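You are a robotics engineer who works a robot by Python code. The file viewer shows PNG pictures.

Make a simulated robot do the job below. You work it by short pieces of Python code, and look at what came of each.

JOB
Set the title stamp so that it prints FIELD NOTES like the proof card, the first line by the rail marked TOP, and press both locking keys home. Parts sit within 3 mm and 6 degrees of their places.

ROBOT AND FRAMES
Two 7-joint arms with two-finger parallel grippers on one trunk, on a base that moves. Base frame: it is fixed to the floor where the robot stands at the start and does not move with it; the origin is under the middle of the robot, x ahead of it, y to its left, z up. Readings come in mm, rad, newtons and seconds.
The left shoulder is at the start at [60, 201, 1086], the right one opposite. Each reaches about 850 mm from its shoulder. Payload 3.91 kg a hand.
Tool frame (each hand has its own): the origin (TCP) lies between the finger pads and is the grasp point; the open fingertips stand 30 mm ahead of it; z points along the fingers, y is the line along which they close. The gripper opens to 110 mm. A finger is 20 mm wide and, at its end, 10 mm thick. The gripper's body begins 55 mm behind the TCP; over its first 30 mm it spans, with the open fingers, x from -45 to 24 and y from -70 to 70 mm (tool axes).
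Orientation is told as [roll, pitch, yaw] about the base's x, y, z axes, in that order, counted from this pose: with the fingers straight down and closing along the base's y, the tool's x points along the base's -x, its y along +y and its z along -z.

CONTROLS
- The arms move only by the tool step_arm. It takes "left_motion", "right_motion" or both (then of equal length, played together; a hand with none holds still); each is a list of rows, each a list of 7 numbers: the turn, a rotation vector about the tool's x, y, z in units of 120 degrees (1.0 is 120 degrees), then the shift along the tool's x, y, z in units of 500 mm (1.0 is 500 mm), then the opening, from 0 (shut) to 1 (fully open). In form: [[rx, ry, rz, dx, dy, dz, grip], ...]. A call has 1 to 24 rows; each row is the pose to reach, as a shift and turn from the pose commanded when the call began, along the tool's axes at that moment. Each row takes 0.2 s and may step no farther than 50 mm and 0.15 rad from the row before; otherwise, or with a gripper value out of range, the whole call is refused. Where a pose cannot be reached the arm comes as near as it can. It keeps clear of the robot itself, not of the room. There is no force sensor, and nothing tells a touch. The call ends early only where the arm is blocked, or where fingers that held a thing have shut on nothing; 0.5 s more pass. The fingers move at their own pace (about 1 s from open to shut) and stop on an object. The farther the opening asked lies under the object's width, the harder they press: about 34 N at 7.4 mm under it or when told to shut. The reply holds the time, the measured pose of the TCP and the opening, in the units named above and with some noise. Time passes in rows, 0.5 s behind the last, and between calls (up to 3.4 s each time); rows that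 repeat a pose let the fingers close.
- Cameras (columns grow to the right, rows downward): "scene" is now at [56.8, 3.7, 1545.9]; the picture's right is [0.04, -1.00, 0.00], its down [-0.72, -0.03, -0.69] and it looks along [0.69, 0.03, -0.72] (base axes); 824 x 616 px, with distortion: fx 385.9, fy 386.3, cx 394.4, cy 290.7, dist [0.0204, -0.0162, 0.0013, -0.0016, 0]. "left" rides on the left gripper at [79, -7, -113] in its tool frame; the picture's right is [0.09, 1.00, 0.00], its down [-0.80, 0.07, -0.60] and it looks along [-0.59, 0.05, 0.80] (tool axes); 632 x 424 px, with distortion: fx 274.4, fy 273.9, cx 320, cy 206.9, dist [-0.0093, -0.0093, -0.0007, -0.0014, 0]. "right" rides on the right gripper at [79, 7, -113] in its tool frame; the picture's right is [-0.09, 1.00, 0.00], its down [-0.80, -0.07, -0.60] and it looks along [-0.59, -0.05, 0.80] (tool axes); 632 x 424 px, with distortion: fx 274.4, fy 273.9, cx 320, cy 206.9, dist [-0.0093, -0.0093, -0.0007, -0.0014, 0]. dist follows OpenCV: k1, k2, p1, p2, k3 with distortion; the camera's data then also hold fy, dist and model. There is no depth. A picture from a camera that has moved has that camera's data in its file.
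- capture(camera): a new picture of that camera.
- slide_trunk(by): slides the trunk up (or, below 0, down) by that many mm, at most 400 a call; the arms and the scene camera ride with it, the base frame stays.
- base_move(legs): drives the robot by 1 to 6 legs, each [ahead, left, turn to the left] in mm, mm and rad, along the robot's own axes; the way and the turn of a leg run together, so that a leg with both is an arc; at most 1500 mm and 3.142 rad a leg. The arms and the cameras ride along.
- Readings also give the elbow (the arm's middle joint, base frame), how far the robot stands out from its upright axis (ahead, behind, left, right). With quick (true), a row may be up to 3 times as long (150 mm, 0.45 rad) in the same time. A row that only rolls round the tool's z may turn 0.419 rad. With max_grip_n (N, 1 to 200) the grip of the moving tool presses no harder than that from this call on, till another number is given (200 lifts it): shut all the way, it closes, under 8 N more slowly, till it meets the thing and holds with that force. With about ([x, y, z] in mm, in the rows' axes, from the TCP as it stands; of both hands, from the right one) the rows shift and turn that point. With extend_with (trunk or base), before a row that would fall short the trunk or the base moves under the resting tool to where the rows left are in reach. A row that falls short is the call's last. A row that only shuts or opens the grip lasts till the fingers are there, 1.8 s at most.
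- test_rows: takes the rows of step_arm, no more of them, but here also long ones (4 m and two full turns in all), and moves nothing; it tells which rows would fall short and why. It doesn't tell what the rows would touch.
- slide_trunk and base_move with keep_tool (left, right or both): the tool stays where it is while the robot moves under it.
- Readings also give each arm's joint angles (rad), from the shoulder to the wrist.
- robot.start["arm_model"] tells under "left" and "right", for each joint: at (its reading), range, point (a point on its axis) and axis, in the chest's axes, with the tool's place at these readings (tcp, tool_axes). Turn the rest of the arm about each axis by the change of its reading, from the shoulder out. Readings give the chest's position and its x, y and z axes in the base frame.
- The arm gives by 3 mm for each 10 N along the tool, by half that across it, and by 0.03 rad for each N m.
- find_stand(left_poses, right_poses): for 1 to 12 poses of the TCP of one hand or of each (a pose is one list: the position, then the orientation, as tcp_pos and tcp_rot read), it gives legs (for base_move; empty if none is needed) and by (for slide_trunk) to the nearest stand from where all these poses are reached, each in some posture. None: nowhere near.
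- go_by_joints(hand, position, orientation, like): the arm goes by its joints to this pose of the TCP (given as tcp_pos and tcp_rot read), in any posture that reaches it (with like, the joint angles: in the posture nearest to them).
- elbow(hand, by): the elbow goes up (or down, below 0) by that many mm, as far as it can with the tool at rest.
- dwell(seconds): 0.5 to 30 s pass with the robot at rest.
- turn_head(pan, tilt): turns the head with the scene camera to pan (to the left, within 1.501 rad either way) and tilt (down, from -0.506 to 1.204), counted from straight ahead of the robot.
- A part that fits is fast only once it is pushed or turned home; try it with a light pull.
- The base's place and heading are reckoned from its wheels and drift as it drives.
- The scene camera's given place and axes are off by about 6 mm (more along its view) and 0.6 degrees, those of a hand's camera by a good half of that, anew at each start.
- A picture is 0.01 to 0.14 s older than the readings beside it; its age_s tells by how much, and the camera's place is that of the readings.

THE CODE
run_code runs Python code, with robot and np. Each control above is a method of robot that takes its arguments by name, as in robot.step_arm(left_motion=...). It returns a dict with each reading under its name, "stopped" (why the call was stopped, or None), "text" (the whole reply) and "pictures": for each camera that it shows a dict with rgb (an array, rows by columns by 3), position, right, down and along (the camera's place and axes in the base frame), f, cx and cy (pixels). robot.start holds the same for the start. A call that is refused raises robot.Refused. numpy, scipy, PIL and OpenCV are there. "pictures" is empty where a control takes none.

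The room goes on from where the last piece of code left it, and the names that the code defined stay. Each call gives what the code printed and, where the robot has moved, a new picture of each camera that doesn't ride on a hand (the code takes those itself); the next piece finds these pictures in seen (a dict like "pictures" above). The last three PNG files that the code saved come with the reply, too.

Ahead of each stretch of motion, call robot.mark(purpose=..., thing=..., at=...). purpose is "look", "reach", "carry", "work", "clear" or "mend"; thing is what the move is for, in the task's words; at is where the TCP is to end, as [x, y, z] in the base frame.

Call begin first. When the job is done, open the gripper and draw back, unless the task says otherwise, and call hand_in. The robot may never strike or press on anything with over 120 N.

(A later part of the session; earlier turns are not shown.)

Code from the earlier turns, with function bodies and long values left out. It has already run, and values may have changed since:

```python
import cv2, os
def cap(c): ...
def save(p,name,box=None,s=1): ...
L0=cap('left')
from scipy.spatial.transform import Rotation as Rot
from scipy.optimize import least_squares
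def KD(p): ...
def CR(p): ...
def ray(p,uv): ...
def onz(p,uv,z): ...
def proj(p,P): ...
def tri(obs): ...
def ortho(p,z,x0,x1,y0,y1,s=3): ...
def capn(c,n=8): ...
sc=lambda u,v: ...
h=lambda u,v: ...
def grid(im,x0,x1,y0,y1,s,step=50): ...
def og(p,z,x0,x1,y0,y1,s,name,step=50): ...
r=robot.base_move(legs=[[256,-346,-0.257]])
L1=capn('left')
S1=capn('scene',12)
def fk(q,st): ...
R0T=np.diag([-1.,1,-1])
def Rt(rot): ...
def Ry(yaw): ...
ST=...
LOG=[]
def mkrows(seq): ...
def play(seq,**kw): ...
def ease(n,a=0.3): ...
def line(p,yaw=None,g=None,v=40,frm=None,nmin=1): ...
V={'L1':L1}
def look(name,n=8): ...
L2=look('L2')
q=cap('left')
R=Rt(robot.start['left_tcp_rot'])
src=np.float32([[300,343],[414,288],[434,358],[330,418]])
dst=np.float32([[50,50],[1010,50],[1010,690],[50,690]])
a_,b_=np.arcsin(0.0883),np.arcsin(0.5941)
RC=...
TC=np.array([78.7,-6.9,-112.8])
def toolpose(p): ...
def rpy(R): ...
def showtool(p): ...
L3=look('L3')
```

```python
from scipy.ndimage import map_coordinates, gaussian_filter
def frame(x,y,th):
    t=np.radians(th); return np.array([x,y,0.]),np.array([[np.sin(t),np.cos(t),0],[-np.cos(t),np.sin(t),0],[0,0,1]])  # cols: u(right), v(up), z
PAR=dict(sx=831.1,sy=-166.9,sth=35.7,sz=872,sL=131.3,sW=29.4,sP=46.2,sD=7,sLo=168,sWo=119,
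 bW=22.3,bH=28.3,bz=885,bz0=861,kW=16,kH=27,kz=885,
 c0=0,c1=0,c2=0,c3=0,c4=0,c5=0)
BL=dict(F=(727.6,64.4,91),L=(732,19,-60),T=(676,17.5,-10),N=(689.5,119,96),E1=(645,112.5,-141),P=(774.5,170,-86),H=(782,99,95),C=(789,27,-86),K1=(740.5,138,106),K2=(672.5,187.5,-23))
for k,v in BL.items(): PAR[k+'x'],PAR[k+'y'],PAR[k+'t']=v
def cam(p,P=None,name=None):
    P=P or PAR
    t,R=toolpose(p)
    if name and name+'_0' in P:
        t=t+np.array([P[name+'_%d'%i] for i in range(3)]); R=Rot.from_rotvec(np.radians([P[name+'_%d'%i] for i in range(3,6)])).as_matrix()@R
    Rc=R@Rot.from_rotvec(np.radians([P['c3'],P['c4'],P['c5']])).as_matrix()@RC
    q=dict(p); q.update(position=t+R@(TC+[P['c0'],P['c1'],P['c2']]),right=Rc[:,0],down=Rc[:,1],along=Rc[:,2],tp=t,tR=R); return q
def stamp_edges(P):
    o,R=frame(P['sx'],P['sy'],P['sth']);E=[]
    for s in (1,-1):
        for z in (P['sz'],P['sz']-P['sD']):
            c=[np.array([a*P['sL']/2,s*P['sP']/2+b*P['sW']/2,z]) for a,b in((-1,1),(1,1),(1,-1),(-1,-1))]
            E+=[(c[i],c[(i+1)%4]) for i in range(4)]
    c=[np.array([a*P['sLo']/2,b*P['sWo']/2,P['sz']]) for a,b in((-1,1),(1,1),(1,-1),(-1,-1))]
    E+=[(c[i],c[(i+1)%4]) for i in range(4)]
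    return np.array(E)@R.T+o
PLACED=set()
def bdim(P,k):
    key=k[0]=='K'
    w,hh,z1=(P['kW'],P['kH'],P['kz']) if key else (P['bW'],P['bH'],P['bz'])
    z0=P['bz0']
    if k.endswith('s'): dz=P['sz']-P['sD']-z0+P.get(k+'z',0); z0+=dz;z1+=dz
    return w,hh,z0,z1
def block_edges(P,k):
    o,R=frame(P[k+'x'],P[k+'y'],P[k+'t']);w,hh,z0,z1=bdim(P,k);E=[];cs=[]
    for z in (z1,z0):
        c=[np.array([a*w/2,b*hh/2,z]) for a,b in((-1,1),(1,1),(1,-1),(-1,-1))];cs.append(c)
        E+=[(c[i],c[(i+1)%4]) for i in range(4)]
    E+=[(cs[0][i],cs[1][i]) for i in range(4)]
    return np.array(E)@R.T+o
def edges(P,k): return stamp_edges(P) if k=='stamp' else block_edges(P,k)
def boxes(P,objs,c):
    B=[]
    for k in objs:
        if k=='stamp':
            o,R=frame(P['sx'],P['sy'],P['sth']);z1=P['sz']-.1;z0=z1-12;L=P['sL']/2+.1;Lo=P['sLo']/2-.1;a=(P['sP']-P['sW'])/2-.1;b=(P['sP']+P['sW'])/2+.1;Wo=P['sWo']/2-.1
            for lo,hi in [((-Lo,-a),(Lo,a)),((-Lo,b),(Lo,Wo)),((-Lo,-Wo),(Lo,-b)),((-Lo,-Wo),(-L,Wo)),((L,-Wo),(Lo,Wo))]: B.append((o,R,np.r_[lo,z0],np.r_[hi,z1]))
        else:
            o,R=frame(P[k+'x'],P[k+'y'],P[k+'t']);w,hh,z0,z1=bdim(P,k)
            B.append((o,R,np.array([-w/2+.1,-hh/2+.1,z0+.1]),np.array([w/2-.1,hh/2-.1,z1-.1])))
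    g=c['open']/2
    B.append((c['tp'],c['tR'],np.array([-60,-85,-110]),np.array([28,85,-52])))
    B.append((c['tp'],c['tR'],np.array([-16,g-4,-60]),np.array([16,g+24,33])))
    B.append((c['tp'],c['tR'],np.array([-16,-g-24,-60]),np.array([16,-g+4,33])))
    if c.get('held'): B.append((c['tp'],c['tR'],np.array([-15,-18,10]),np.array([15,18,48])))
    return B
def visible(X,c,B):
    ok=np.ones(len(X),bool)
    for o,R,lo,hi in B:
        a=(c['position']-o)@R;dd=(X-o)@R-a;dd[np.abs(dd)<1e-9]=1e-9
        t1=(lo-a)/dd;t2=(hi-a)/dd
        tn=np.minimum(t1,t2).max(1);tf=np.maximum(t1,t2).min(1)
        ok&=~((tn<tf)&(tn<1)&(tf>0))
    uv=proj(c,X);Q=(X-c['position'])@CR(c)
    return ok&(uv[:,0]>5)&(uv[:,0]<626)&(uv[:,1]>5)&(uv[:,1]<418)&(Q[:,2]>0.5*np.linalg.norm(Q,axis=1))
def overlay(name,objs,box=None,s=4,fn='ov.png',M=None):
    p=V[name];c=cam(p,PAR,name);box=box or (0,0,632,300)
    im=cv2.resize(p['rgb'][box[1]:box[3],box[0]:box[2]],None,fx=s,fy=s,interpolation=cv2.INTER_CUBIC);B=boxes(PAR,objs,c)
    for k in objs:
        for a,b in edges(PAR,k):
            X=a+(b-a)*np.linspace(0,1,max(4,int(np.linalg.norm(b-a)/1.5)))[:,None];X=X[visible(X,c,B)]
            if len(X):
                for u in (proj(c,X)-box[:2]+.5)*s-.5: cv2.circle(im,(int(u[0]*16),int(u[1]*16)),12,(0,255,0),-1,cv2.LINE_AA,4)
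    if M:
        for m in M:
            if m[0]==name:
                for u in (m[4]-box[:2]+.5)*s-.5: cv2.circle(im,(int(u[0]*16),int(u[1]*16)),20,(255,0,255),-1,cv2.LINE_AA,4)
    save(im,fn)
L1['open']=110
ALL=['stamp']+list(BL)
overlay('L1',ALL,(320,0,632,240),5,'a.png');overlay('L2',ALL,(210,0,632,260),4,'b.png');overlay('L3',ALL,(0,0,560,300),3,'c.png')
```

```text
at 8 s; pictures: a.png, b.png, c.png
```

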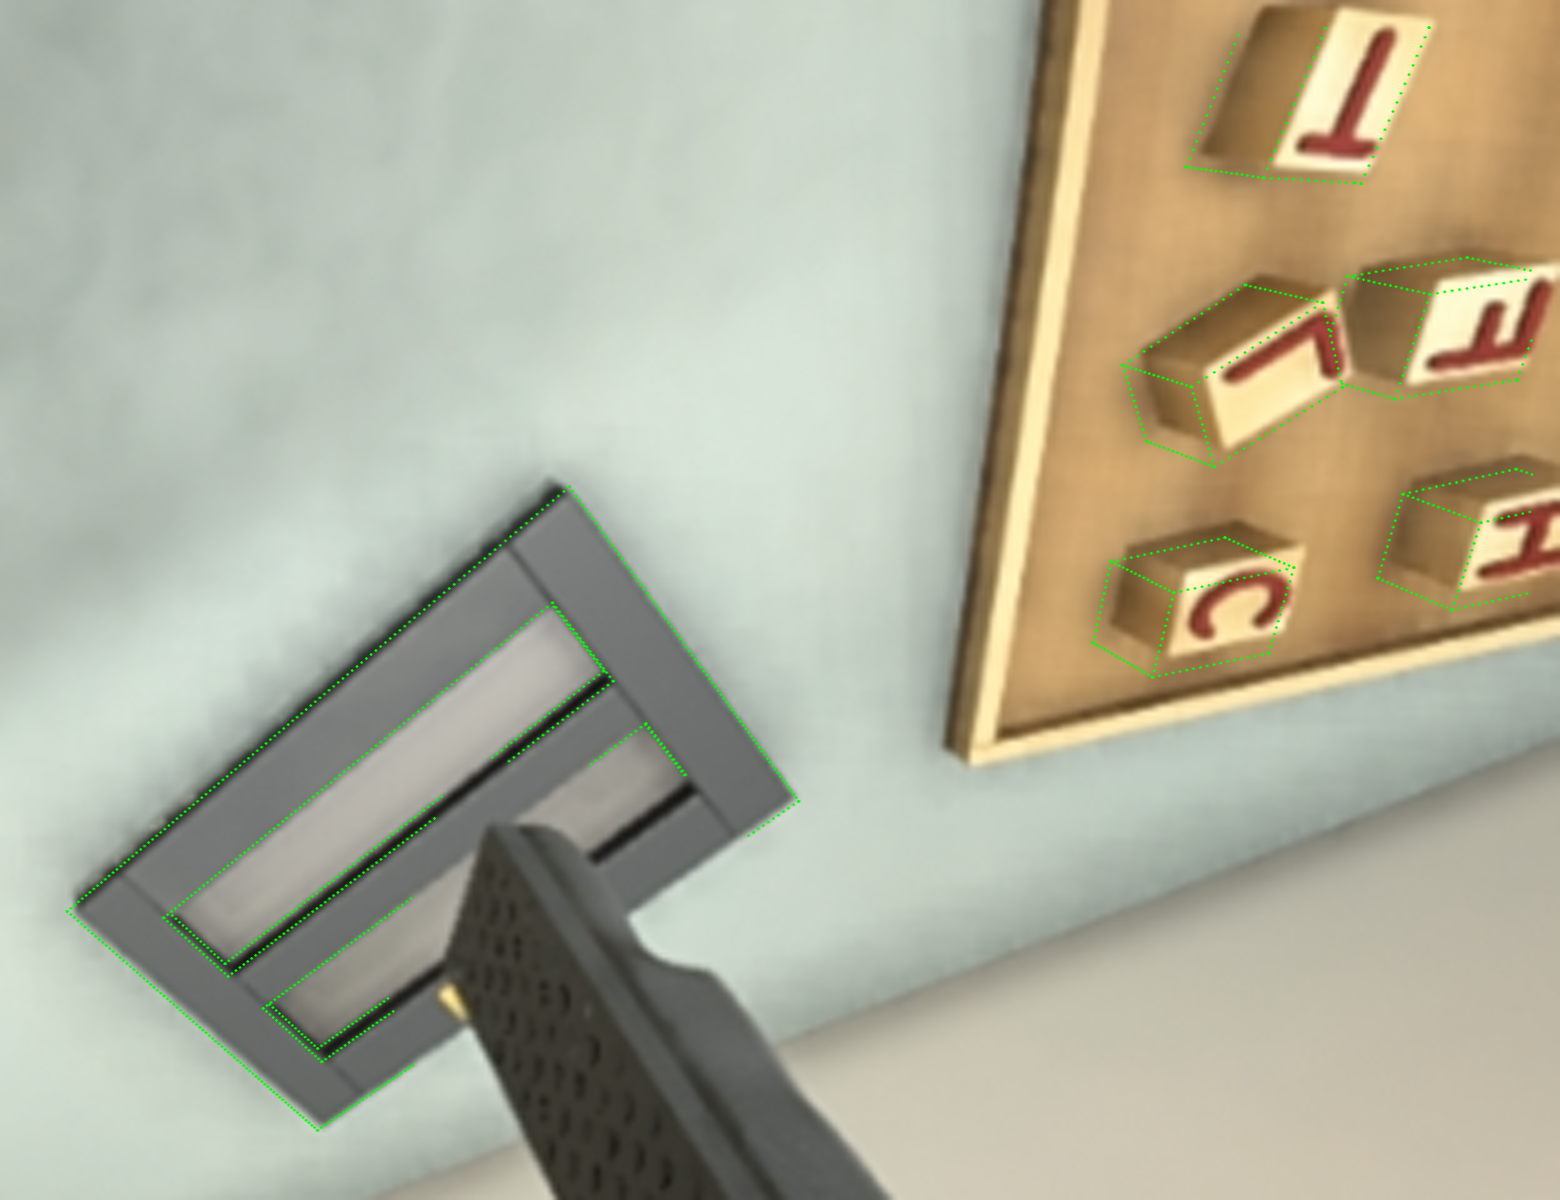

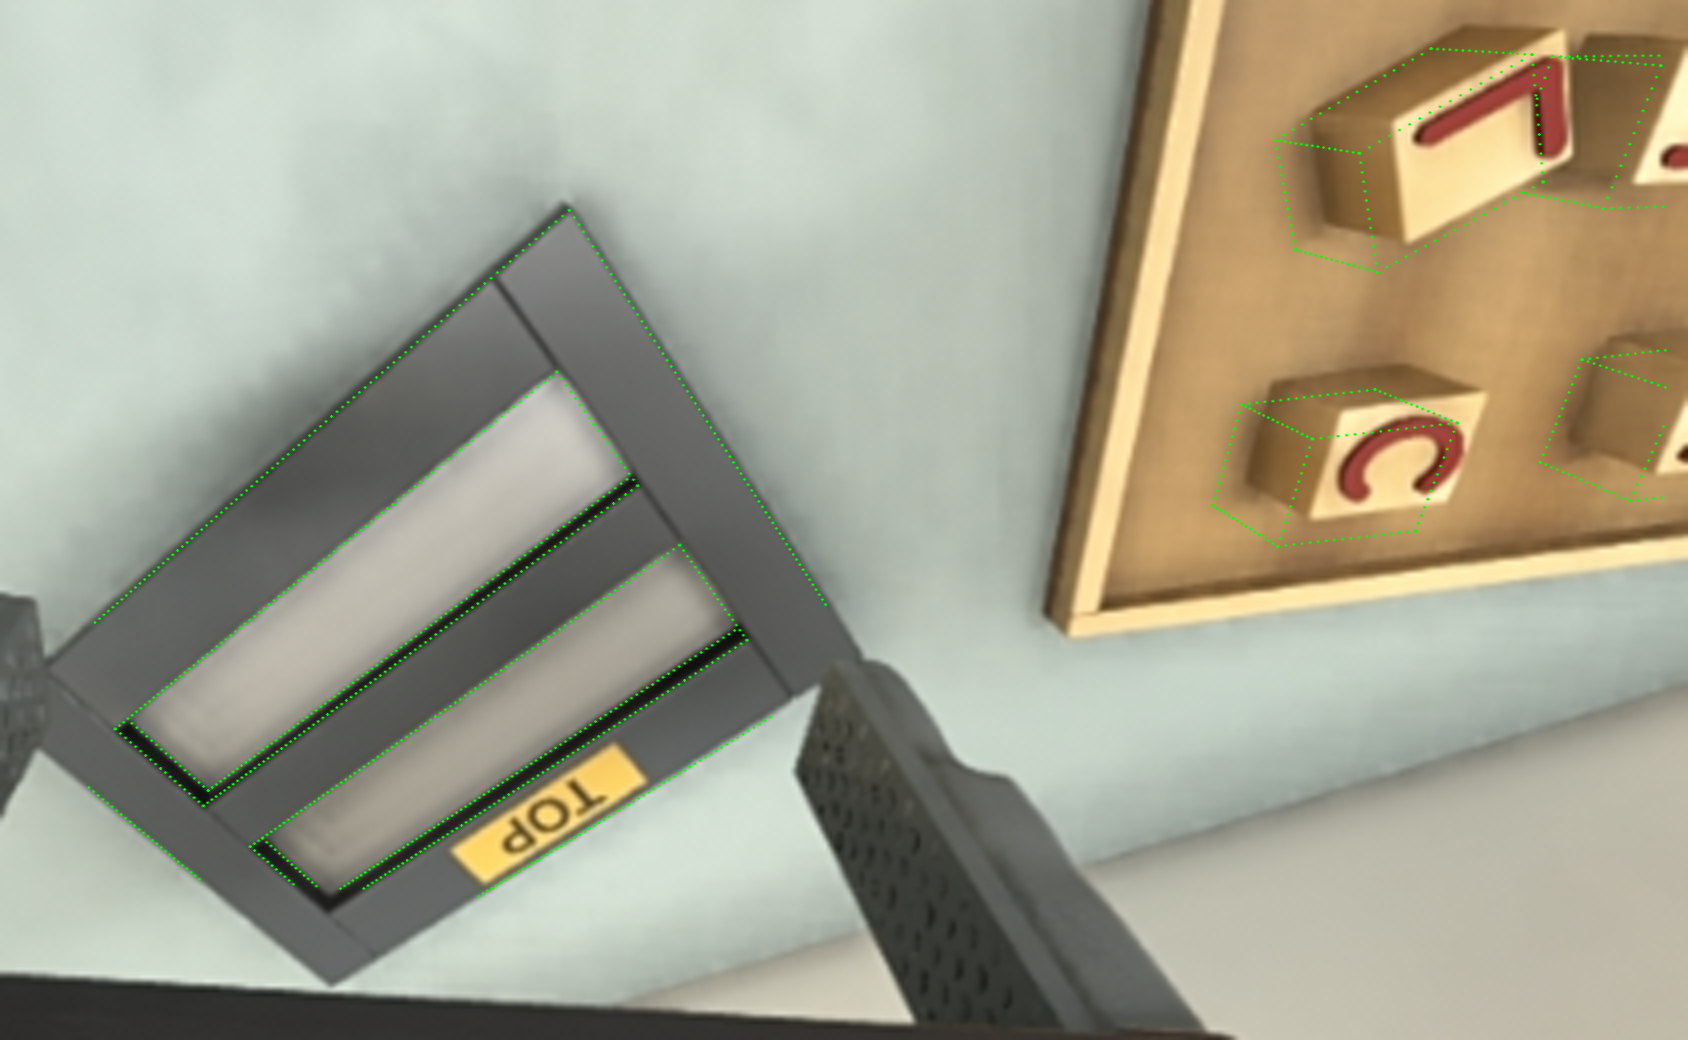

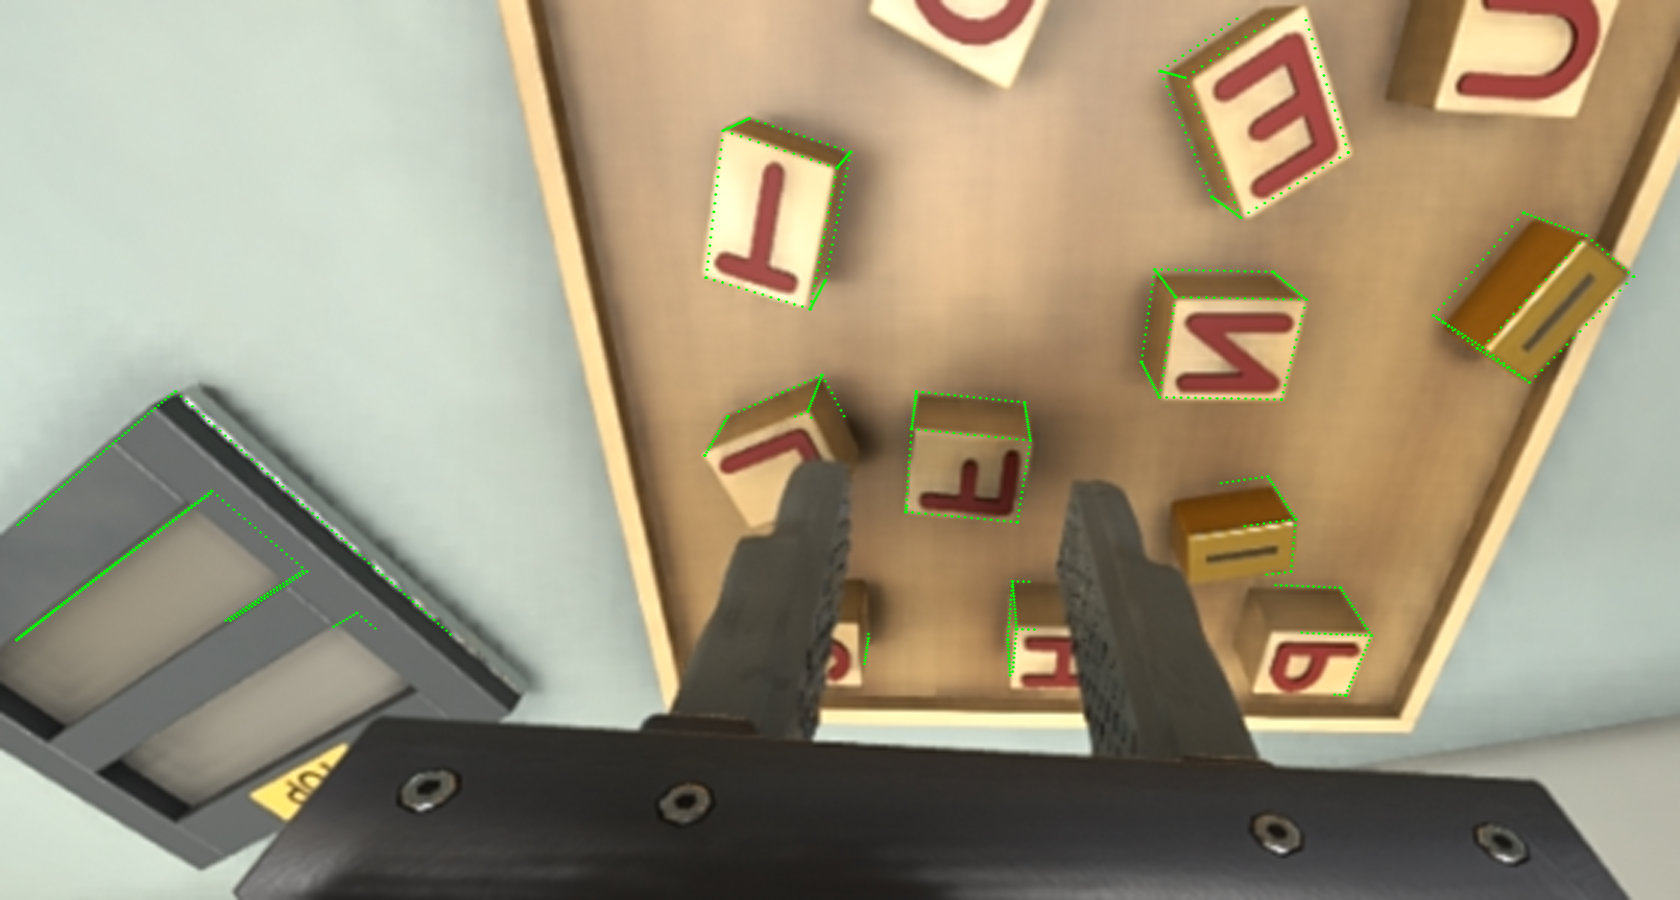

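```python
def px(o,s,u,v): return np.array([o[0]+(u+.5)/s-.5,o[1]+(v+.5)/s-.5])
def corner(P,k,i):
    return stamp_edges(P)[16+i][0] if k=='stamp' else block_edges(P,k)[i][0]
PTS=[]
def addpts(name,o,s,k,lst):
    c=cam(V[name],PAR,name); uv=proj(c,[corner(PAR,k,i) for i in range(4)])
    for q in lst:
        q=px(o,s,*q); PTS.append((name,k,int(np.argmin(np.linalg.norm(uv-q,axis=1))),q))
addpts('L1',(320,0),5,'stamp',[(568,488),(797,797),(322,1122),(75,905)])
addpts('L1',(320,0),5,'T',[(1337,8),(1435,18),(1368,175),(1272,166)])
addpts('L1',(320,0),5,'L',[(1207,372),(1335,292),(1352,372),(1225,450)])
addpts('L1',(320,0),5,'C',[(1186,568),(1304,545),(1278,638),(1167,657)])
addpts('L2',(210,0),4,'stamp',[(570,210),(333,986),(45,670)])
addpts('L2',(210,0),4,'L',[(1392,122),(1565,28),(1572,155),(1408,243)])
addpts('L2',(210,0),4,'C',[(1341,410),(1485,391),(1445,502),(1310,521)])
addpts('L3',(0,0),3,'stamp',[(153,408),(503,715),(203,868)])
addpts('L3',(0,0),3,'T',[(722,130),(838,166),(812,308),(703,276)])
addpts('L3',(0,0),3,'L',[(705,456),(808,412),(748,525)])
PRI={'c0':(0,2),'c1':(0,2),'c2':(0,2.5),'c3':(0,.3),'c4':(0,.3),'c5':(0,.3)}
def addview(n,sp=.3,sr=.06):
    for i in range(6): PAR.setdefault(n+'_%d'%i,0.);PRI[n+'_%d'%i]=(0,sp if i<3 else sr)
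    return [n+'_%d'%i for i in range(6)]
def measure(name,objs,occ,rng=2.,thr=4,skip=None):
    p=V[name];c=cam(p,PAR,name);B=boxes(PAR,occ,c);M=[]
    if 'sm' not in p: p['sm']=gaussian_filter(p['rgb'].astype(float),(.5,.5,0))
    ts=np.arange(-rng-.5,rng+.51,.1)
    for k in objs:
        E=edges(PAR,k);cand=[]
        for ei,(a,b) in enumerate(E):
            ua,ub=proj(c,[a,b]);ln=np.linalg.norm(ub-ua)
            if ln<8 or ln>900: continue
            f=np.linspace(3/ln,1-3/ln,max(2,int(ln/3)));X=a+(b-a)*f[:,None];ok=visible(X,c,B)
            for fi,x in zip(f[ok],X[ok]):
                u,u2=proj(c,[x,x+(b-a)*.01]);t=(u2-u)/np.linalg.norm(u2-u);cand.append((ei,fi,u,t))
        if not cand: continue
        U=np.array([q[2] for q in cand]);EI=np.array([q[0] for q in cand]);out=[]
        for ei,fi,u,t in cand:
            if skip and skip(k,ei): continue
            n=np.array([-t[1],t[0]]);dv=U[EI!=ei]-u
            if np.any((np.abs(dv@t)<2)&(np.abs(dv@n)<2.6)): continue
            G=u+ts[:,None,None]*n+np.array([-1,0,1])[None,:,None]*t
            pr=np.stack([map_coordinates(p['sm'][...,ch],[G[...,1],G[...,0]],order=1).mean(1) for ch in range(3)],1)
            dv=pr[10:]-pr[:-10];g=np.linalg.norm(dv,axis=1)/1.73;tt=ts[5:-5]
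            mid=pr[5:-5]
            if k!='stamp' and k[0]!='K': bad=mid[:,1]<0.68*mid[:,0]
            else: bad=np.zeros(len(g),bool)
            pk=[i for i in range(1,len(g)-1) if g[i]>=g[i-1] and g[i]>g[i+1] and g[i]>thr and not bad[i]]
            if not pk: continue
            i=max(pk,key=lambda i:g[i]*np.exp(-.5*(tt[i]/rng)**2))
            w=np.clip(g-.7*g[i],0,None)*(np.abs(tt-tt[i])<1.2);t0=(w*tt).sum()/w.sum()
            out.append((ei,fi,u+t0*n,n))
        if out: M.append((name,k)+tuple(np.array([o[j] for o in out]) for j in range(4)))
    return M
def eres(P,M):
    cs={};Es={};r=[]
    for name,k,ei,f,uv,n in M:
        if name not in cs: cs[name]=cam(V[name],P,name)
        if k not in Es: Es[k]=edges(P,k)
        E=Es[k][ei];X=E[:,0]+(E[:,1]-E[:,0])*f[:,None]
        r.append(((proj(cs[name],X)-uv)*n).sum(1))
    return r
def solve(keys,M=(),pts=(),sig=.5,verbose=True,extra=None):
    def fun(x):
        P=dict(PAR);P.update(zip(keys,x));r=[np.arcsinh(e/.3)*.3/sig for e in eres(P,M)]
        for name,k,i,q in pts: r.append((proj(cam(V[name],P,name),corner(P,k,i))[0]-q)/sig)
        r.append([(P[k]-PRI[k][0])/PRI[k][1] if k in PRI else (P[k]-PAR[k])/30 for k in keys])
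        if extra: r.append(extra(P))
        return np.concatenate(r)
    s=least_squares(fun,[PAR[k] for k in keys],max_nfev=15);PAR.update(zip(keys,map(float,s.x)))
    if verbose:
        sd=np.sqrt(np.diag(np.linalg.inv(s.jac.T@s.jac)))
        print(' '.join('%s=%.2f(%.2f)'%(k,PAR[k],e) for k,e in zip(keys,sd)))
        print(' '.join('%s/%s:%d:%.2f'%(m[0],m[1],len(e),np.sqrt(np.mean(e**2))) for m,e in zip(M,eres(PAR,M))),'cost',round(s.cost,1))
bk=lambda *ks:[k+s for k in ks for s in 'xyt']
CK=['c%d'%i for i in range(6)]
vk=addview('L1')+addview('L2')+addview('L3')
old={k:proj(cam(L3),[PAR[k+'x'],PAR[k+'y'],885])[0] for k in BL}
solve(CK+vk+['sx','sy','sth','sz','sLo','sWo','bW','bH','bz']+bk('T','L','C'),pts=PTS)
for k in BL:
    if k not in 'TLC': PAR[k+'x'],PAR[k+'y'],_=onz(cam(L3,PAR,'L3'),old[k],PAR['bz'])
f_=PAR['sLo']/168
for k in ['sL','sW','sP']: PAR[k]*=f_
PAR['bz0']=PAR['bz']-23;PAR['kz']=PAR['bz']
```

```text
c0=0.00(1.91) c1=2.98(1.88) c2=0.06(2.48) c3=-0.22(0.11) c4=1.09(0.14) c5=0.29(0.13) L1_0=0.32(0.28) L1_1=0.50(0.28) L1_2=-0.31(0.28) L1_3=0.05(0.05) L1_4=-0.03(0.06) L1_5=0.01(0.05) L2_0=-0.08(0.26) L2_1=-0.86(0.26) L2_2=0.81(0.26) L2_3=-0.15(0.06) L2_4=0.05(0.06) L2_5=0.03(0.05) L3_0=-0.24(0.29) L3_1=0.36(0.29) L3_2=-0.50(0.29) L3_3=0.10(0.06) L3_4=0.03(0.06) L3_5=-0.05(0.05) sx=820.76(2.24) sy=-160.67(2.13) sth=34.88(0.17) sz=876.08(2.57) sLo=155.24(0.54) sWo=113.81(0.47) bW=21.60(0.17) bH=27.49(0.16) bz=889.15(2.56) Tx=670.67(1.98) Ty=22.47(1.93) Tt=-10.48(0.42) Lx=724.65(2.06) Ly=23.54(2.01) Lt=-61.67(0.41) Cx=779.00(2.16) Cy=30.09(2.11) Ct=-85.89(0.55)
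 cost 267.3
at 8 s; pictures: none, as the robot has not moved
```

```python
for name,k,i,q in PTS: print(name,k,i,proj(cam(V[name],PAR,name),corner(PAR,k,i))[0]-q)
for k in ['stamp','L','C','T']:
    for i in range(4):
        ob=[(V[n],q) for n,kk,ii,q in PTS if kk==k and ii==i]
        if len(ob)>1: print(k,i,tri(ob))
og(L3,876,710,940,-290,-50,5,'o.png')
```

```text
L1 stamp 3 [-0.18  1.21]
L1 stamp 0 [-1.76  1.14]
L1 stamp 1 [ 2.04 -0.92]
L1 stamp 2 [ 2.92 -1.81]
L1 T 2 [0.   0.29]
L1 T 3 [-0.28  0.13]
L1 T 0 [ 0.09 -0.58]
L1 T 1 [ 0.35 -0.02]
L1 L 1 [-0.34 -0.51]
L1 L 2 [-0.2  -0.71]
L1 L 3 [-0.1   0.35]
L1 L 0 [0.18 0.09]
L1 C 1 [-0.18  1.17]
L1 C 2 [-0.12  0.56]
L1 C 3 [ 0.41 -0.9 ]
L1 C 0 [-0.32  0.27]
L2 stamp 3 [1.25 0.1 ]
L2 stamp 1 [ 2.96 -3.46]
L2 stamp 2 [-6.65  4.04]
L2 L 1 [ 0.43 -0.12]
L2 L 2 [-0.39  0.02]
L2 L 3 [-0.03  0.46]
L2 L 0 [0.06 0.13]
L2 C 1 [ 0.25 -0.29]
L2 C 2 [0.36 0.23]
L2 C 3 [0.14 0.05]
L2 C 0 [-0.54 -0.66]
L3 stamp 3 [ 0.72 -0.53]
L3 stamp 0 [0.52 0.11]
L3 stamp 1 [-0.47 -0.89]
L3 T 2 [ 0.42 -0.38]
L3 T 3 [-0.42  0.14]
L3 T 0 [-0.89  0.08]
L3 T 1 [0.74 0.26]
L3 L 1 [-0.7  -0.87]
L3 L 2 [ 0.09 -0.42]
L3 L 0 [0.8  1.43]
stamp 0 (array([826.  , -68.1 , 880.38]), [array([0.5, 1.1]), array([-0.3, -1.8])])
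stamp 1 (array([ 921.66, -198.61,  879.05]), [array([0.8, 1.1]), array([-0.5,  0.2]), array([-0., -2.])])
stamp 2 (array([ 839.23, -267.12,  848.11]), [array([ 0.2, -3. ]), array([-0.5,  4.4])])
stamp 3 (array([ 733.65, -134.55,  878.24]), [array([1. , 1.1]), array([-1.,  1.]), array([-0.7, -2.9])])
L 0 (array([743.98,  11.74, 889.43]), [array([1.3, 0.1]), array([-1.6,  1.1]), array([-0.4, -1.3])])
L 1 (array([725.88,   2.04, 888.99]), [array([1. , 0.2]), array([-1.1,  2.3]), array([-0.7, -2.4])])
L 2 (array([712.57,  26.02, 888.86]), [array([ 1.3, -0. ]), array([-1.6,  2.1]), array([-0.6, -1.9])])
L 3 (array([729.53,  32.98, 891.91]), [array([0.9, 0.1]), array([-1.4, -0.2])])
C 0 (array([793.07,  11.9 , 891.53]), [array([1.1, 0. ]), array([-1.6, -0.2])])
C 1 (array([773.98,  15.96, 883.22]), [array([ 0.9, -0. ]), array([-1.4, -0.1])])
C 2 (array([768.17,  34.6 , 893.31]), [array([0.7, 0.2]), array([-1.1, -0.3])])
C 3 (array([782.47,  20.82, 910.67]), [array([0.6, 0.2]), array([-0.9, -0.4])])
T 0 (array([690.87,  26.59, 885.84]), [array([-0. ,  0.6]), array([-0. , -0.9])])
T 1 (array([686.47,   4.01, 886.93]), [array([-0. ,  0.8]), array([-0.1, -1.3])])
T 2 (array([659.14,   9.16, 886.3 ]), [array([-0.2,  0.9]), array([-0.1, -1.6])])
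T 3 (array([663.  ,  31.3 , 885.63]), [array([-0.1,  0.7]), array([ 0. , -1.1])])
at 8 s; pictures: o.png
```

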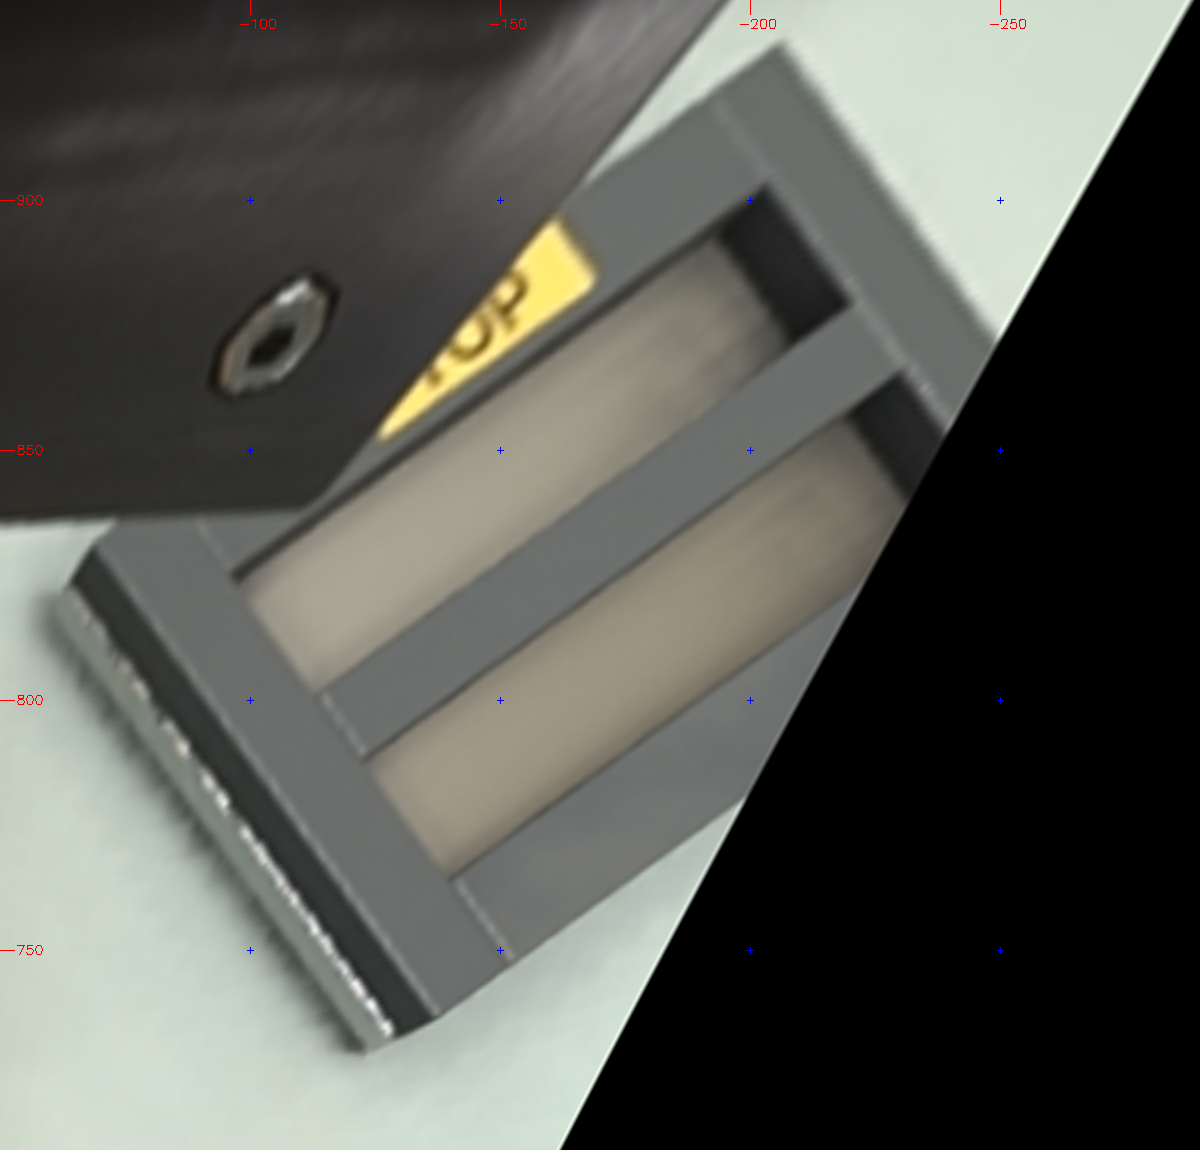

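```python
PTS=[p for p in PTS if p[:3]!=('L2','stamp',2)]
solve(CK+vk+['sx','sy','sth','sz','sLo','sWo','bW','bH','bz']+bk('T','L','C'),pts=PTS)
for k in BL:
    if k not in 'TLC': PAR[k+'x'],PAR[k+'y'],_=onz(cam(L3,PAR,'L3'),old[k],PAR['bz'])
f_=(1101.5-PAR['sz'])/(1101.5-872)
for k,v in dict(sL=131.3,sW=29.4,sP=46.2).items(): PAR[k]=v*f_
PAR['bz0']=PAR['bz']-23;PAR['kz']=PAR['bz']
SK=['sx','sy','sth','sz','sL','sW','sP','sD','sLo','sWo'];DK=['bW','bH','bz','bz0','kW','kH','kz']
for it,rng in enumerate([3,2,1.5]):
    M=sum([measure(n,ALL,ALL,rng) for n in ['L1','L2','L3']],[])
    solve(CK+vk+SK+DK+bk(*BL),M,verbose=it==2)
overlay('L3',ALL,(0,0,560,300),3,'c.png',M)
def fing(p,box,s):
    im=cv2.resize(p['rgb'][box[1]:box[3],box[0]:box[2]],None,fx=s,fy=s,interpolation=cv2.INTER_CUBIC)
    im=(255*(im/255.)**.6).astype(np.uint8);c=cam(p)
    for sy in(-1,1):
        for x in(-10,10):
            for z in (30,20,10,0):
                for dy in (0,10):
                    u=(proj(c,c['tp']+c['tR']@[x,sy*(p['open']/2+dy),z])[0]-box[:2]+.5)*s-.5;cv2.circle(im,(int(u[0]),int(u[1])),2,(255,0,0),-1)
    return im
save(np.hstack([fing(L2,(160,135,235,235),10),fing(L2,(400,150,475,250),10)]),'a.png')
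save(fing(L3,(235,140,400,250),9),'b.png')
```

```text
c0=1.64(1.91) c1=0.95(1.88) c2=0.00(2.48) c3=-0.31(0.11) c4=0.43(0.14) c5=0.25(0.13) L1_0=0.00(0.28) L1_1=0.25(0.28) L1_2=0.21(0.29) L1_3=0.05(0.05) L1_4=-0.00(0.06) L1_5=0.07(0.05) L2_0=0.14(0.26) L2_1=-0.20(0.27) L2_2=-0.19(0.27) L2_3=-0.02(0.06) L2_4=-0.00(0.06) L2_5=-0.04(0.05) L3_0=-0.15(0.29) L3_1=-0.05(0.29) L3_2=-0.01(0.29) L3_3=-0.02(0.06) L3_4=0.01(0.06) L3_5=-0.04(0.05) sx=823.12(2.25) sy=-164.00(2.14) sth=35.40(0.19) sz=878.85(2.57) sLo=160.38(0.63) sWo=113.98(0.51) bW=21.61(0.17) bH=27.44(0.16) bz=890.24(2.55) Tx=671.35(1.98) Ty=20.12(1.93) Tt=-10.39(0.42) Lx=725.46(2.06) Ly=21.38(2.01) Lt=-61.50(0.41) Cx=779.82(2.16) Cy=28.58(2.11) Ct=-85.69(0.55)
 cost 42.7
c0=1.02(1.83) c1=0.32(1.81) c2=-0.05(2.47) c3=-0.48(0.07) c4=0.37(0.08) c5=0.13(0.12) L1_0=-0.11(0.27) L1_1=0.17(0.27) L1_2=0.09(0.27) L1_3=-0.02(0.05) L1_4=-0.00(0.05) L1_5=0.02(0.04) L2_0=0.25(0.23) L2_1=-0.13(0.23) L2_2=-0.25(0.22) L2_3=0.02(0.05) L2_4=-0.02(0.05) L2_5=-0.01(0.04) L3_0=-0.14(0.28) L3_1=-0.04(0.28) L3_2=0.15(0.27) L3_3=0.01(0.05) L3_4=0.04(0.06) L3_5=-0.01(0.04) sx=825.03(2.07) sy=-163.91(2.05) sth=35.62(0.13) sz=878.51(2.51) sL=127.54(0.31) sW=28.78(0.09) sP=44.49(0.12) sD=7.39(0.14) sLo=163.61(0.35) sWo=114.97(0.28) bW=21.61(0.07) bH=27.56(0.09) bz=890.59(2.51) bz0=868.35(2.52) kW=14.78(0.15) kH=26.74(0.32) kz=891.22(2.52) Fx=722.14(1.97) Fy=66.06(1.93) Ft=90.84(0.45) Lx=725.98(1.96) Ly=21.50(1.92) Lt=-61.94(0.30) Tx=672.07(1.87) Ty=19.80(1.85) Tt=-11.47(0.35) Nx=686.08(1.94) Ny=119.01(1.91) Nt=96.17(0.39) E1x=642.81(1.87) E1y=113.73(1.85) E1t=-141.11(0.32) Px=768.32(2.12) Py=168.03(2.07) Pt=-84.87(0.99) Hx=774.25(2.07) Hy=98.35(2.03) Ht=95.01(0.71) Cx=780.41(2.04) Cy=29.24(2.00) Ct=-85.24(0.36) K1x=735.32(2.05) K1y=136.74(2.01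) K1t=107.82(1.75) K2x=669.58(1.96) K2y=185.22(1.95) K2t=-21.48(0.49)
L1/stamp:212:0.13 L1/F:36:0.39 L1/L:50:0.31 L1/T:37:0.28 L1/H:32:0.41 L1/C:45:0.25 L2/stamp:448:0.44 L2/F:16:0.39 L2/L:92:0.23 L2/H:22:0.41 L2/C:73:0.21 L3/stamp:77:0.12 L3/F:52:0.40 L3/L:27:0.31 L3/T:72:0.16 L3/N:72:0.24 L3/E1:83:0.14 L3/P:34:0.20 L3/H:8:0.16 L3/C:5:0.23 L3/K1:23:0.41 L3/K2:61:0.30 cost 128.6
at 8 s; pictures: c.png, a.png, b.png
```

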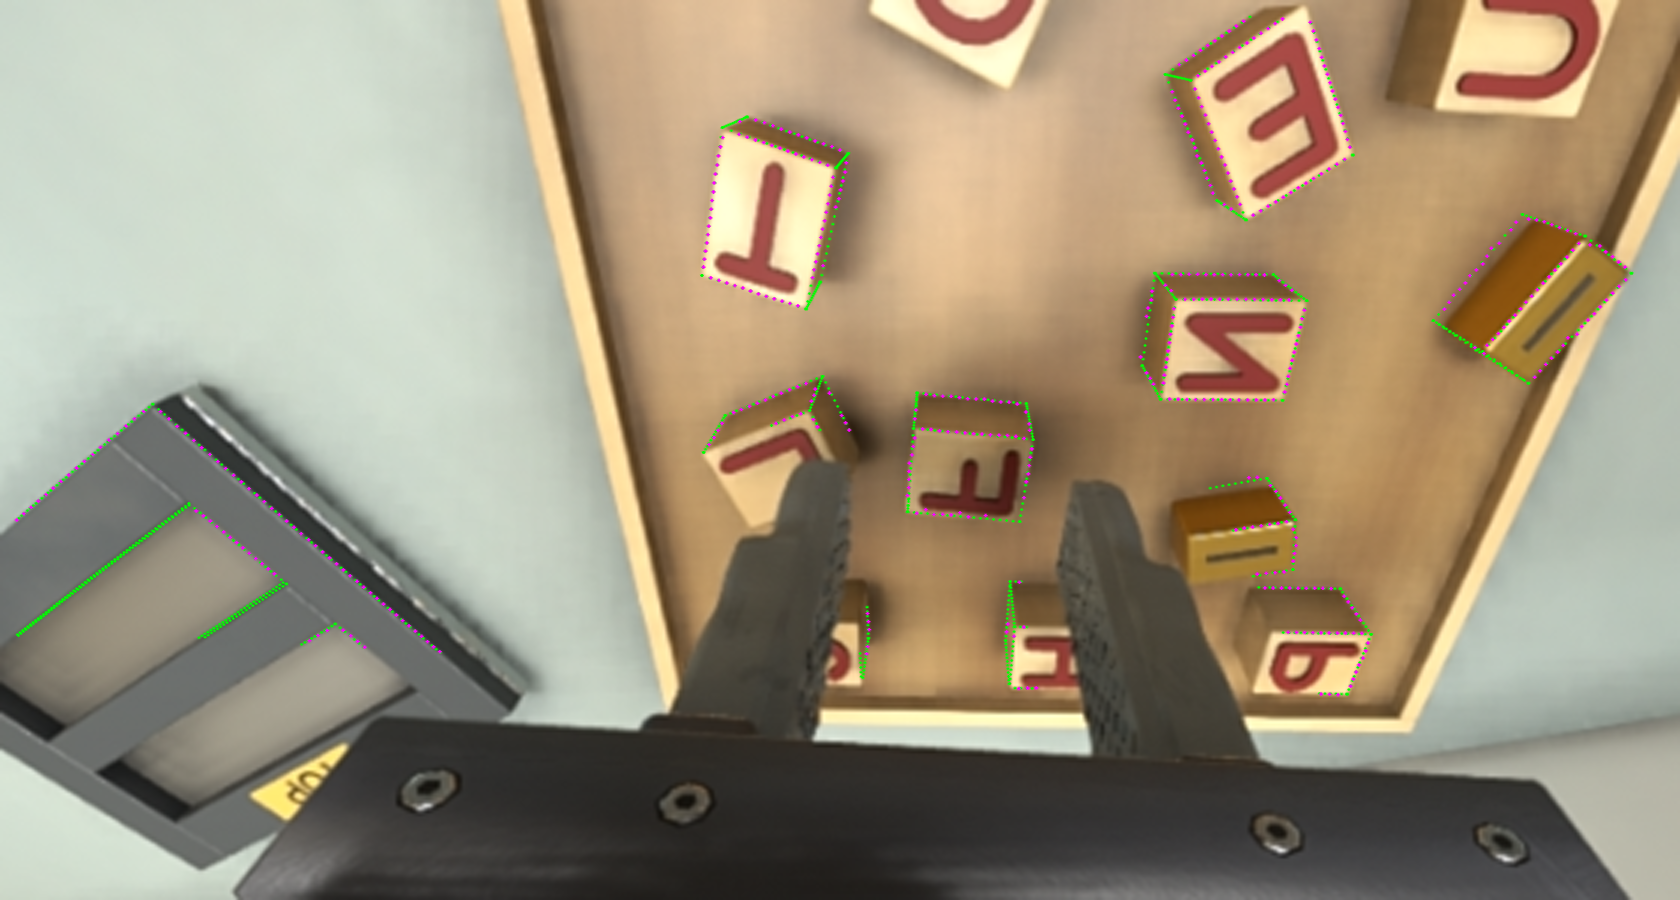

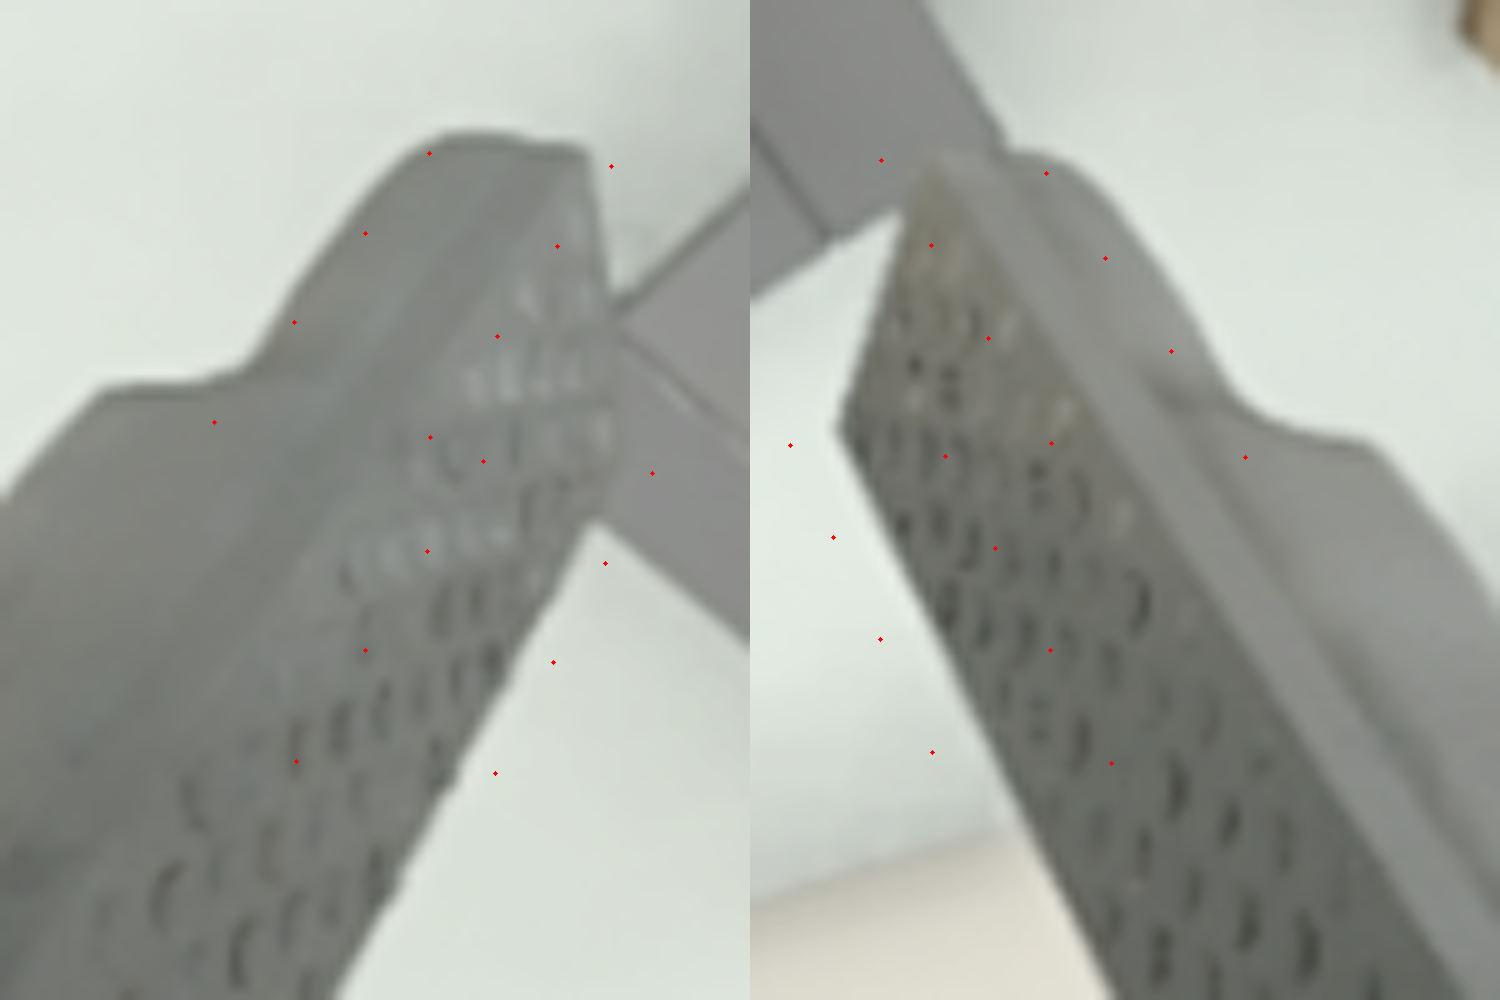

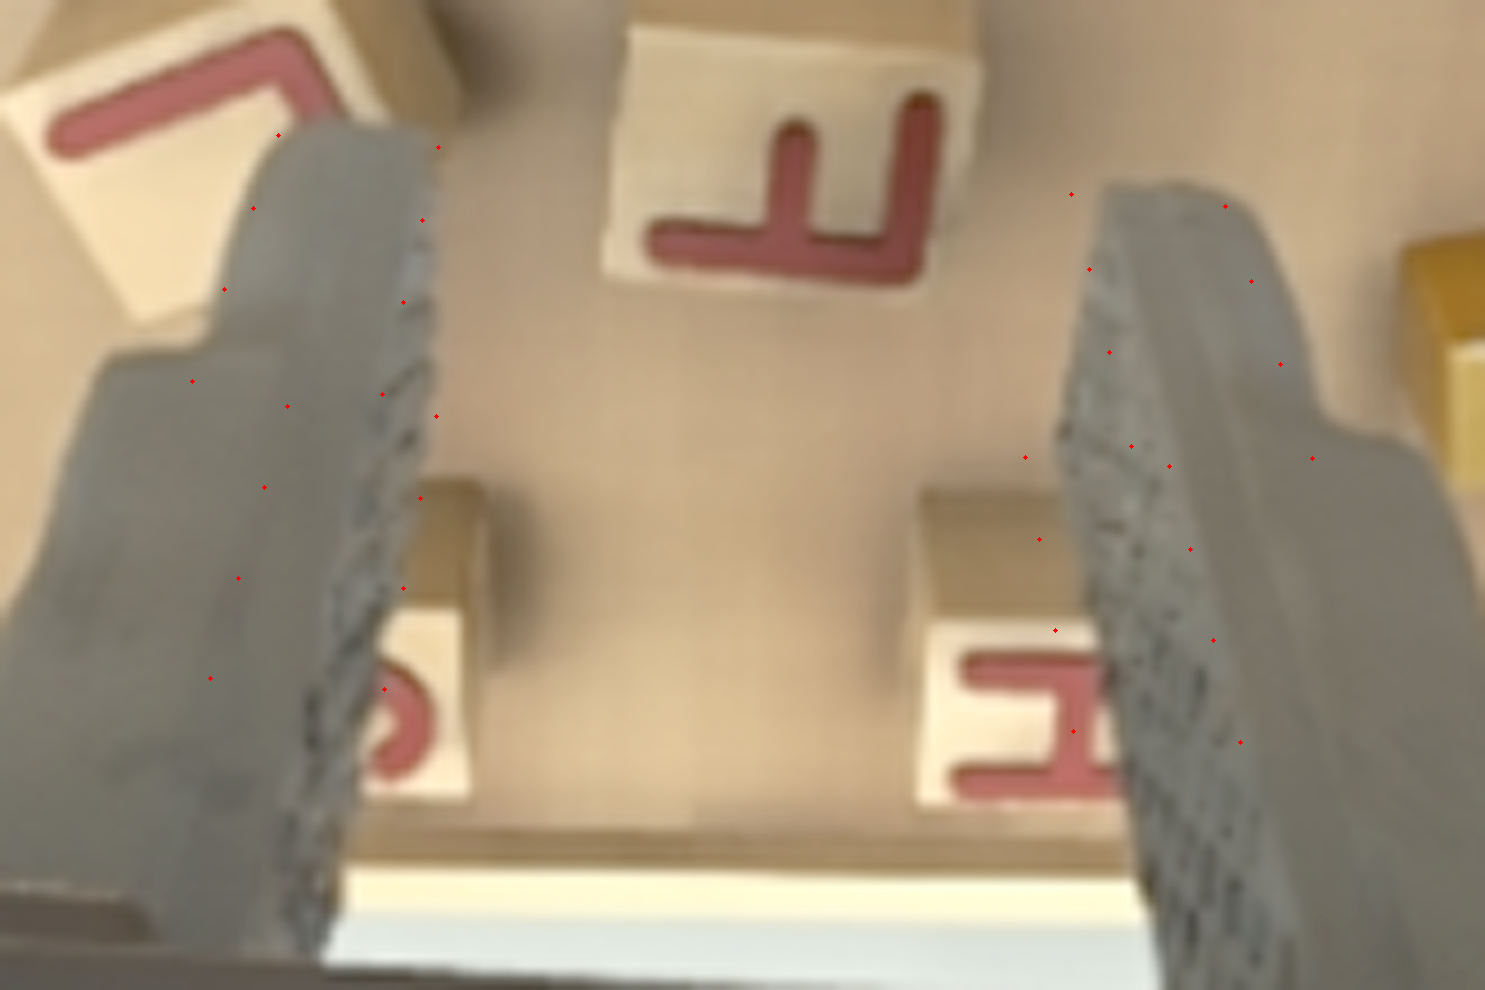

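```python
FT=[(110.1,-1,1,px((160,135),10,588,149)),(110.1,-1,-1,px((160,135),10,627,452)),(110.1,1,1,px((400,150),10,172,146)),(110.1,1,-1,px((400,150),10,88,428)),
(40.3,-1,1,px((235,140),9,432,131)),(40.3,-1,-1,px((235,140),9,433,395)),(40.3,1,1,px((235,140),9,1104,184)),(40.3,1,-1,px((235,140),9,1058,440))]
PAR.update(fg=0.,fw=10.,kW0=11.,kH0=26.5);PRI.update(fg=(0,.5),fw=(10,.5))
def fres(P):
    c=cam(L3,P)
    return np.concatenate([(proj(c,c['tp']+c['tR']@[sx*P['fw'],sy*(g/2+P['fg']),30])[0]-q)/.35 for g,sy,sx,q in FT])
def block_edges(P,k):
    o,R=frame(P[k+'x'],P[k+'y'],P[k+'t']);w,hh,z0,z1=bdim(P,k);E=[];cs=[]
    for z in (z1,z0):
        if k[0]=='K' and z==z0: w,hh=P['kW0'],P['kH0']
        c=[np.array([a*w/2,b*hh/2,z]) for a,b in((-1,1),(1,1),(1,-1),(-1,-1))];cs.append(c)
        E+=[(c[i],c[(i+1)%4]) for i in range(4)]
    E+=[(cs[0][i],cs[1][i]) for i in range(4)]
    return np.array(E)@R.T+o
_boxes=boxes
def boxes(P,objs,c):
    B=_boxes(P,objs,dict(c,held=False))[:-3];g=c['open']/2;T=(c['tp'],c['tR'])
    B.append(T+(np.array([-60,-75,-110]),np.array([25,75,-54])))
    for lo,hi in [((-11.5,g-1,-5),(11.5,g+13,31.5)),((-13,g-1,-60),(13,g+20,4))]:
        B.append(T+(np.array(lo),np.array(hi)));B.append(T+(np.array([lo[0],-hi[1],lo[2]]),np.array([hi[0],-lo[1],hi[2]])))
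    if c.get('held'): B.append(T+(np.array([-13,-16,16]),np.array([13,16,46])))
    return B
for it,rng in enumerate([3,2,1.5]):
    M=sum([measure(n,ALL,ALL,rng) for n in ['L1','L2','L3']],[])
    solve(CK+vk+SK+DK+['fg','fw','kW0','kH0']+bk(*BL),M,verbose=it==2,extra=fres)
overlay('L3',ALL,(370,60,560,240),7,'c.png')
overlay('L2',ALL,(210,40,430,260),6,'b.png',M)
def poly(x,y,t,w,hh,v0=0):
    o,R=frame(x,y,t);return (np.array([[a*w/2,v0+b*hh/2,0] for a,b in((-1,1),(1,1),(1,-1),(-1,-1))])@R.T+o)[:,:2]
def gap(A,B):
    best=-1e9
    for Pp,Q in((A,B),(B,A)):
        for i in range(4):
            e=Pp[(i+1)%4]-Pp[i];n=np.array([-e[1],e[0]])/np.linalg.norm(e)
            best=max(best,(Q@n).min()-(Pp@n).max(),(Pp@n).min()-(Q@n).max())
    return best
def room(k,g,others,dv=0):
    x,y,t=[PAR[k+s] for s in 'xyt'];out=[]
    for s in(1,-1):
        f=poly(x,y,t,20.5,11,dv+s*(g/2+5.5))
        out.append(min((round(float(gap(f,poly(PAR[o+'x'],PAR[o+'y'],PAR[o+'t'],*bdim(PAR,o)[:2]))),1),o) for o in others if o!=k))
    return out
for k in ['F','L','T','N','E1','K1','K2']: print(k,room(k,34,BL))
```

```text
c0=-1.59(0.35) c1=-0.14(0.22) c2=2.58(0.54) c3=-0.47(0.06) c4=0.33(0.07) c5=0.18(0.07) L1_0=-0.10(0.26) L1_1=0.28(0.26) L1_2=0.16(0.26) L1_3=0.01(0.05) L1_4=0.01(0.05) L1_5=0.02(0.04) L2_0=0.29(0.22) L2_1=-0.24(0.21) L2_2=-0.25(0.21) L2_3=0.02(0.05) L2_4=-0.02(0.05) L2_5=-0.02(0.04) L3_0=-0.19(0.26) L3_1=-0.05(0.28) L3_2=0.09(0.26) L3_3=-0.02(0.05) L3_4=0.01(0.05) L3_5=-0.01(0.04) sx=827.90(0.49) sy=-164.97(0.27) sth=35.58(0.08) sz=875.57(0.69) sL=127.68(0.26) sW=28.82(0.08) sP=44.59(0.09) sD=7.46(0.13) sLo=163.80(0.27) sWo=115.02(0.21) bW=21.65(0.06) bH=27.61(0.07) bz=887.58(0.70) bz0=865.33(0.73) kW=14.74(1.64) kH=27.33(3.03) kz=888.72(19.60) fg=0.75(0.16) fw=9.56(0.09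) kW0=6.77(12.98) kH0=24.26(4.53) Fx=725.06(0.44) Fy=65.50(0.32) Ft=90.70(0.44) Lx=728.89(0.42) Ly=20.78(0.28) Lt=-61.98(0.27) Tx=674.83(0.39) Ty=19.23(0.28) Tt=-11.50(0.33) Nx=688.92(0.44) Ny=118.61(0.40) Nt=96.13(0.38) E1x=645.59(0.43) E1y=113.33(0.40) E1t=-141.15(0.31) Px=771.37(0.55) Py=167.67(0.51) Pt=-85.04(0.72) Hx=777.29(0.51) Hy=97.70(0.41) Ht=95.02(0.71) Cx=783.41(0.46) Cy=28.50(0.31) Ct=-85.33(0.35) K1x=737.83(10.99) K1y=135.96(9.21) K1t=106.07(0.92) K2x=672.47(3.77) K2y=184.43(14.57) K2t=-21.81(0.53)
L1/stamp:257:0.12 L1/F:36:0.38 L1/L:50:0.31 L1/T:37:0.28 L1/H:32:0.42 L1/C:45:0.27 L2/stamp:476:0.39 L2/F:16:0.38 L2/L:92:0.24 L2/H:23:0.41 L2/C:73:0.21 L3/stamp:116:0.19 L3/F:52:0.41 L3/L:45:0.24 L3/T:72:0.15 L3/N:72:0.25 L3/E1:83:0.15 L3/P:43:0.27 L3/H:15:0.18 L3/C:7:0.25 L3/K1:24:0.19 L3/K2:43:0.19 cost 133.9
F [(14.0, 'N'), (-0.5, 'L')]
L [(26.1, 'C'), (1.4, 'F')]
T [(9.5, 'L'), (52.5, 'L')]
N [(23.8, 'E1'), (13.9, 'F')]
E1 [(41.6, 'N'), (3.7, 'N')]
K1 [(18.5, 'P'), (9.7, 'H')]
K2 [(31.2, 'N'), (48.4, 'E1')]
at 8 s; pictures: c.png, b.png
```

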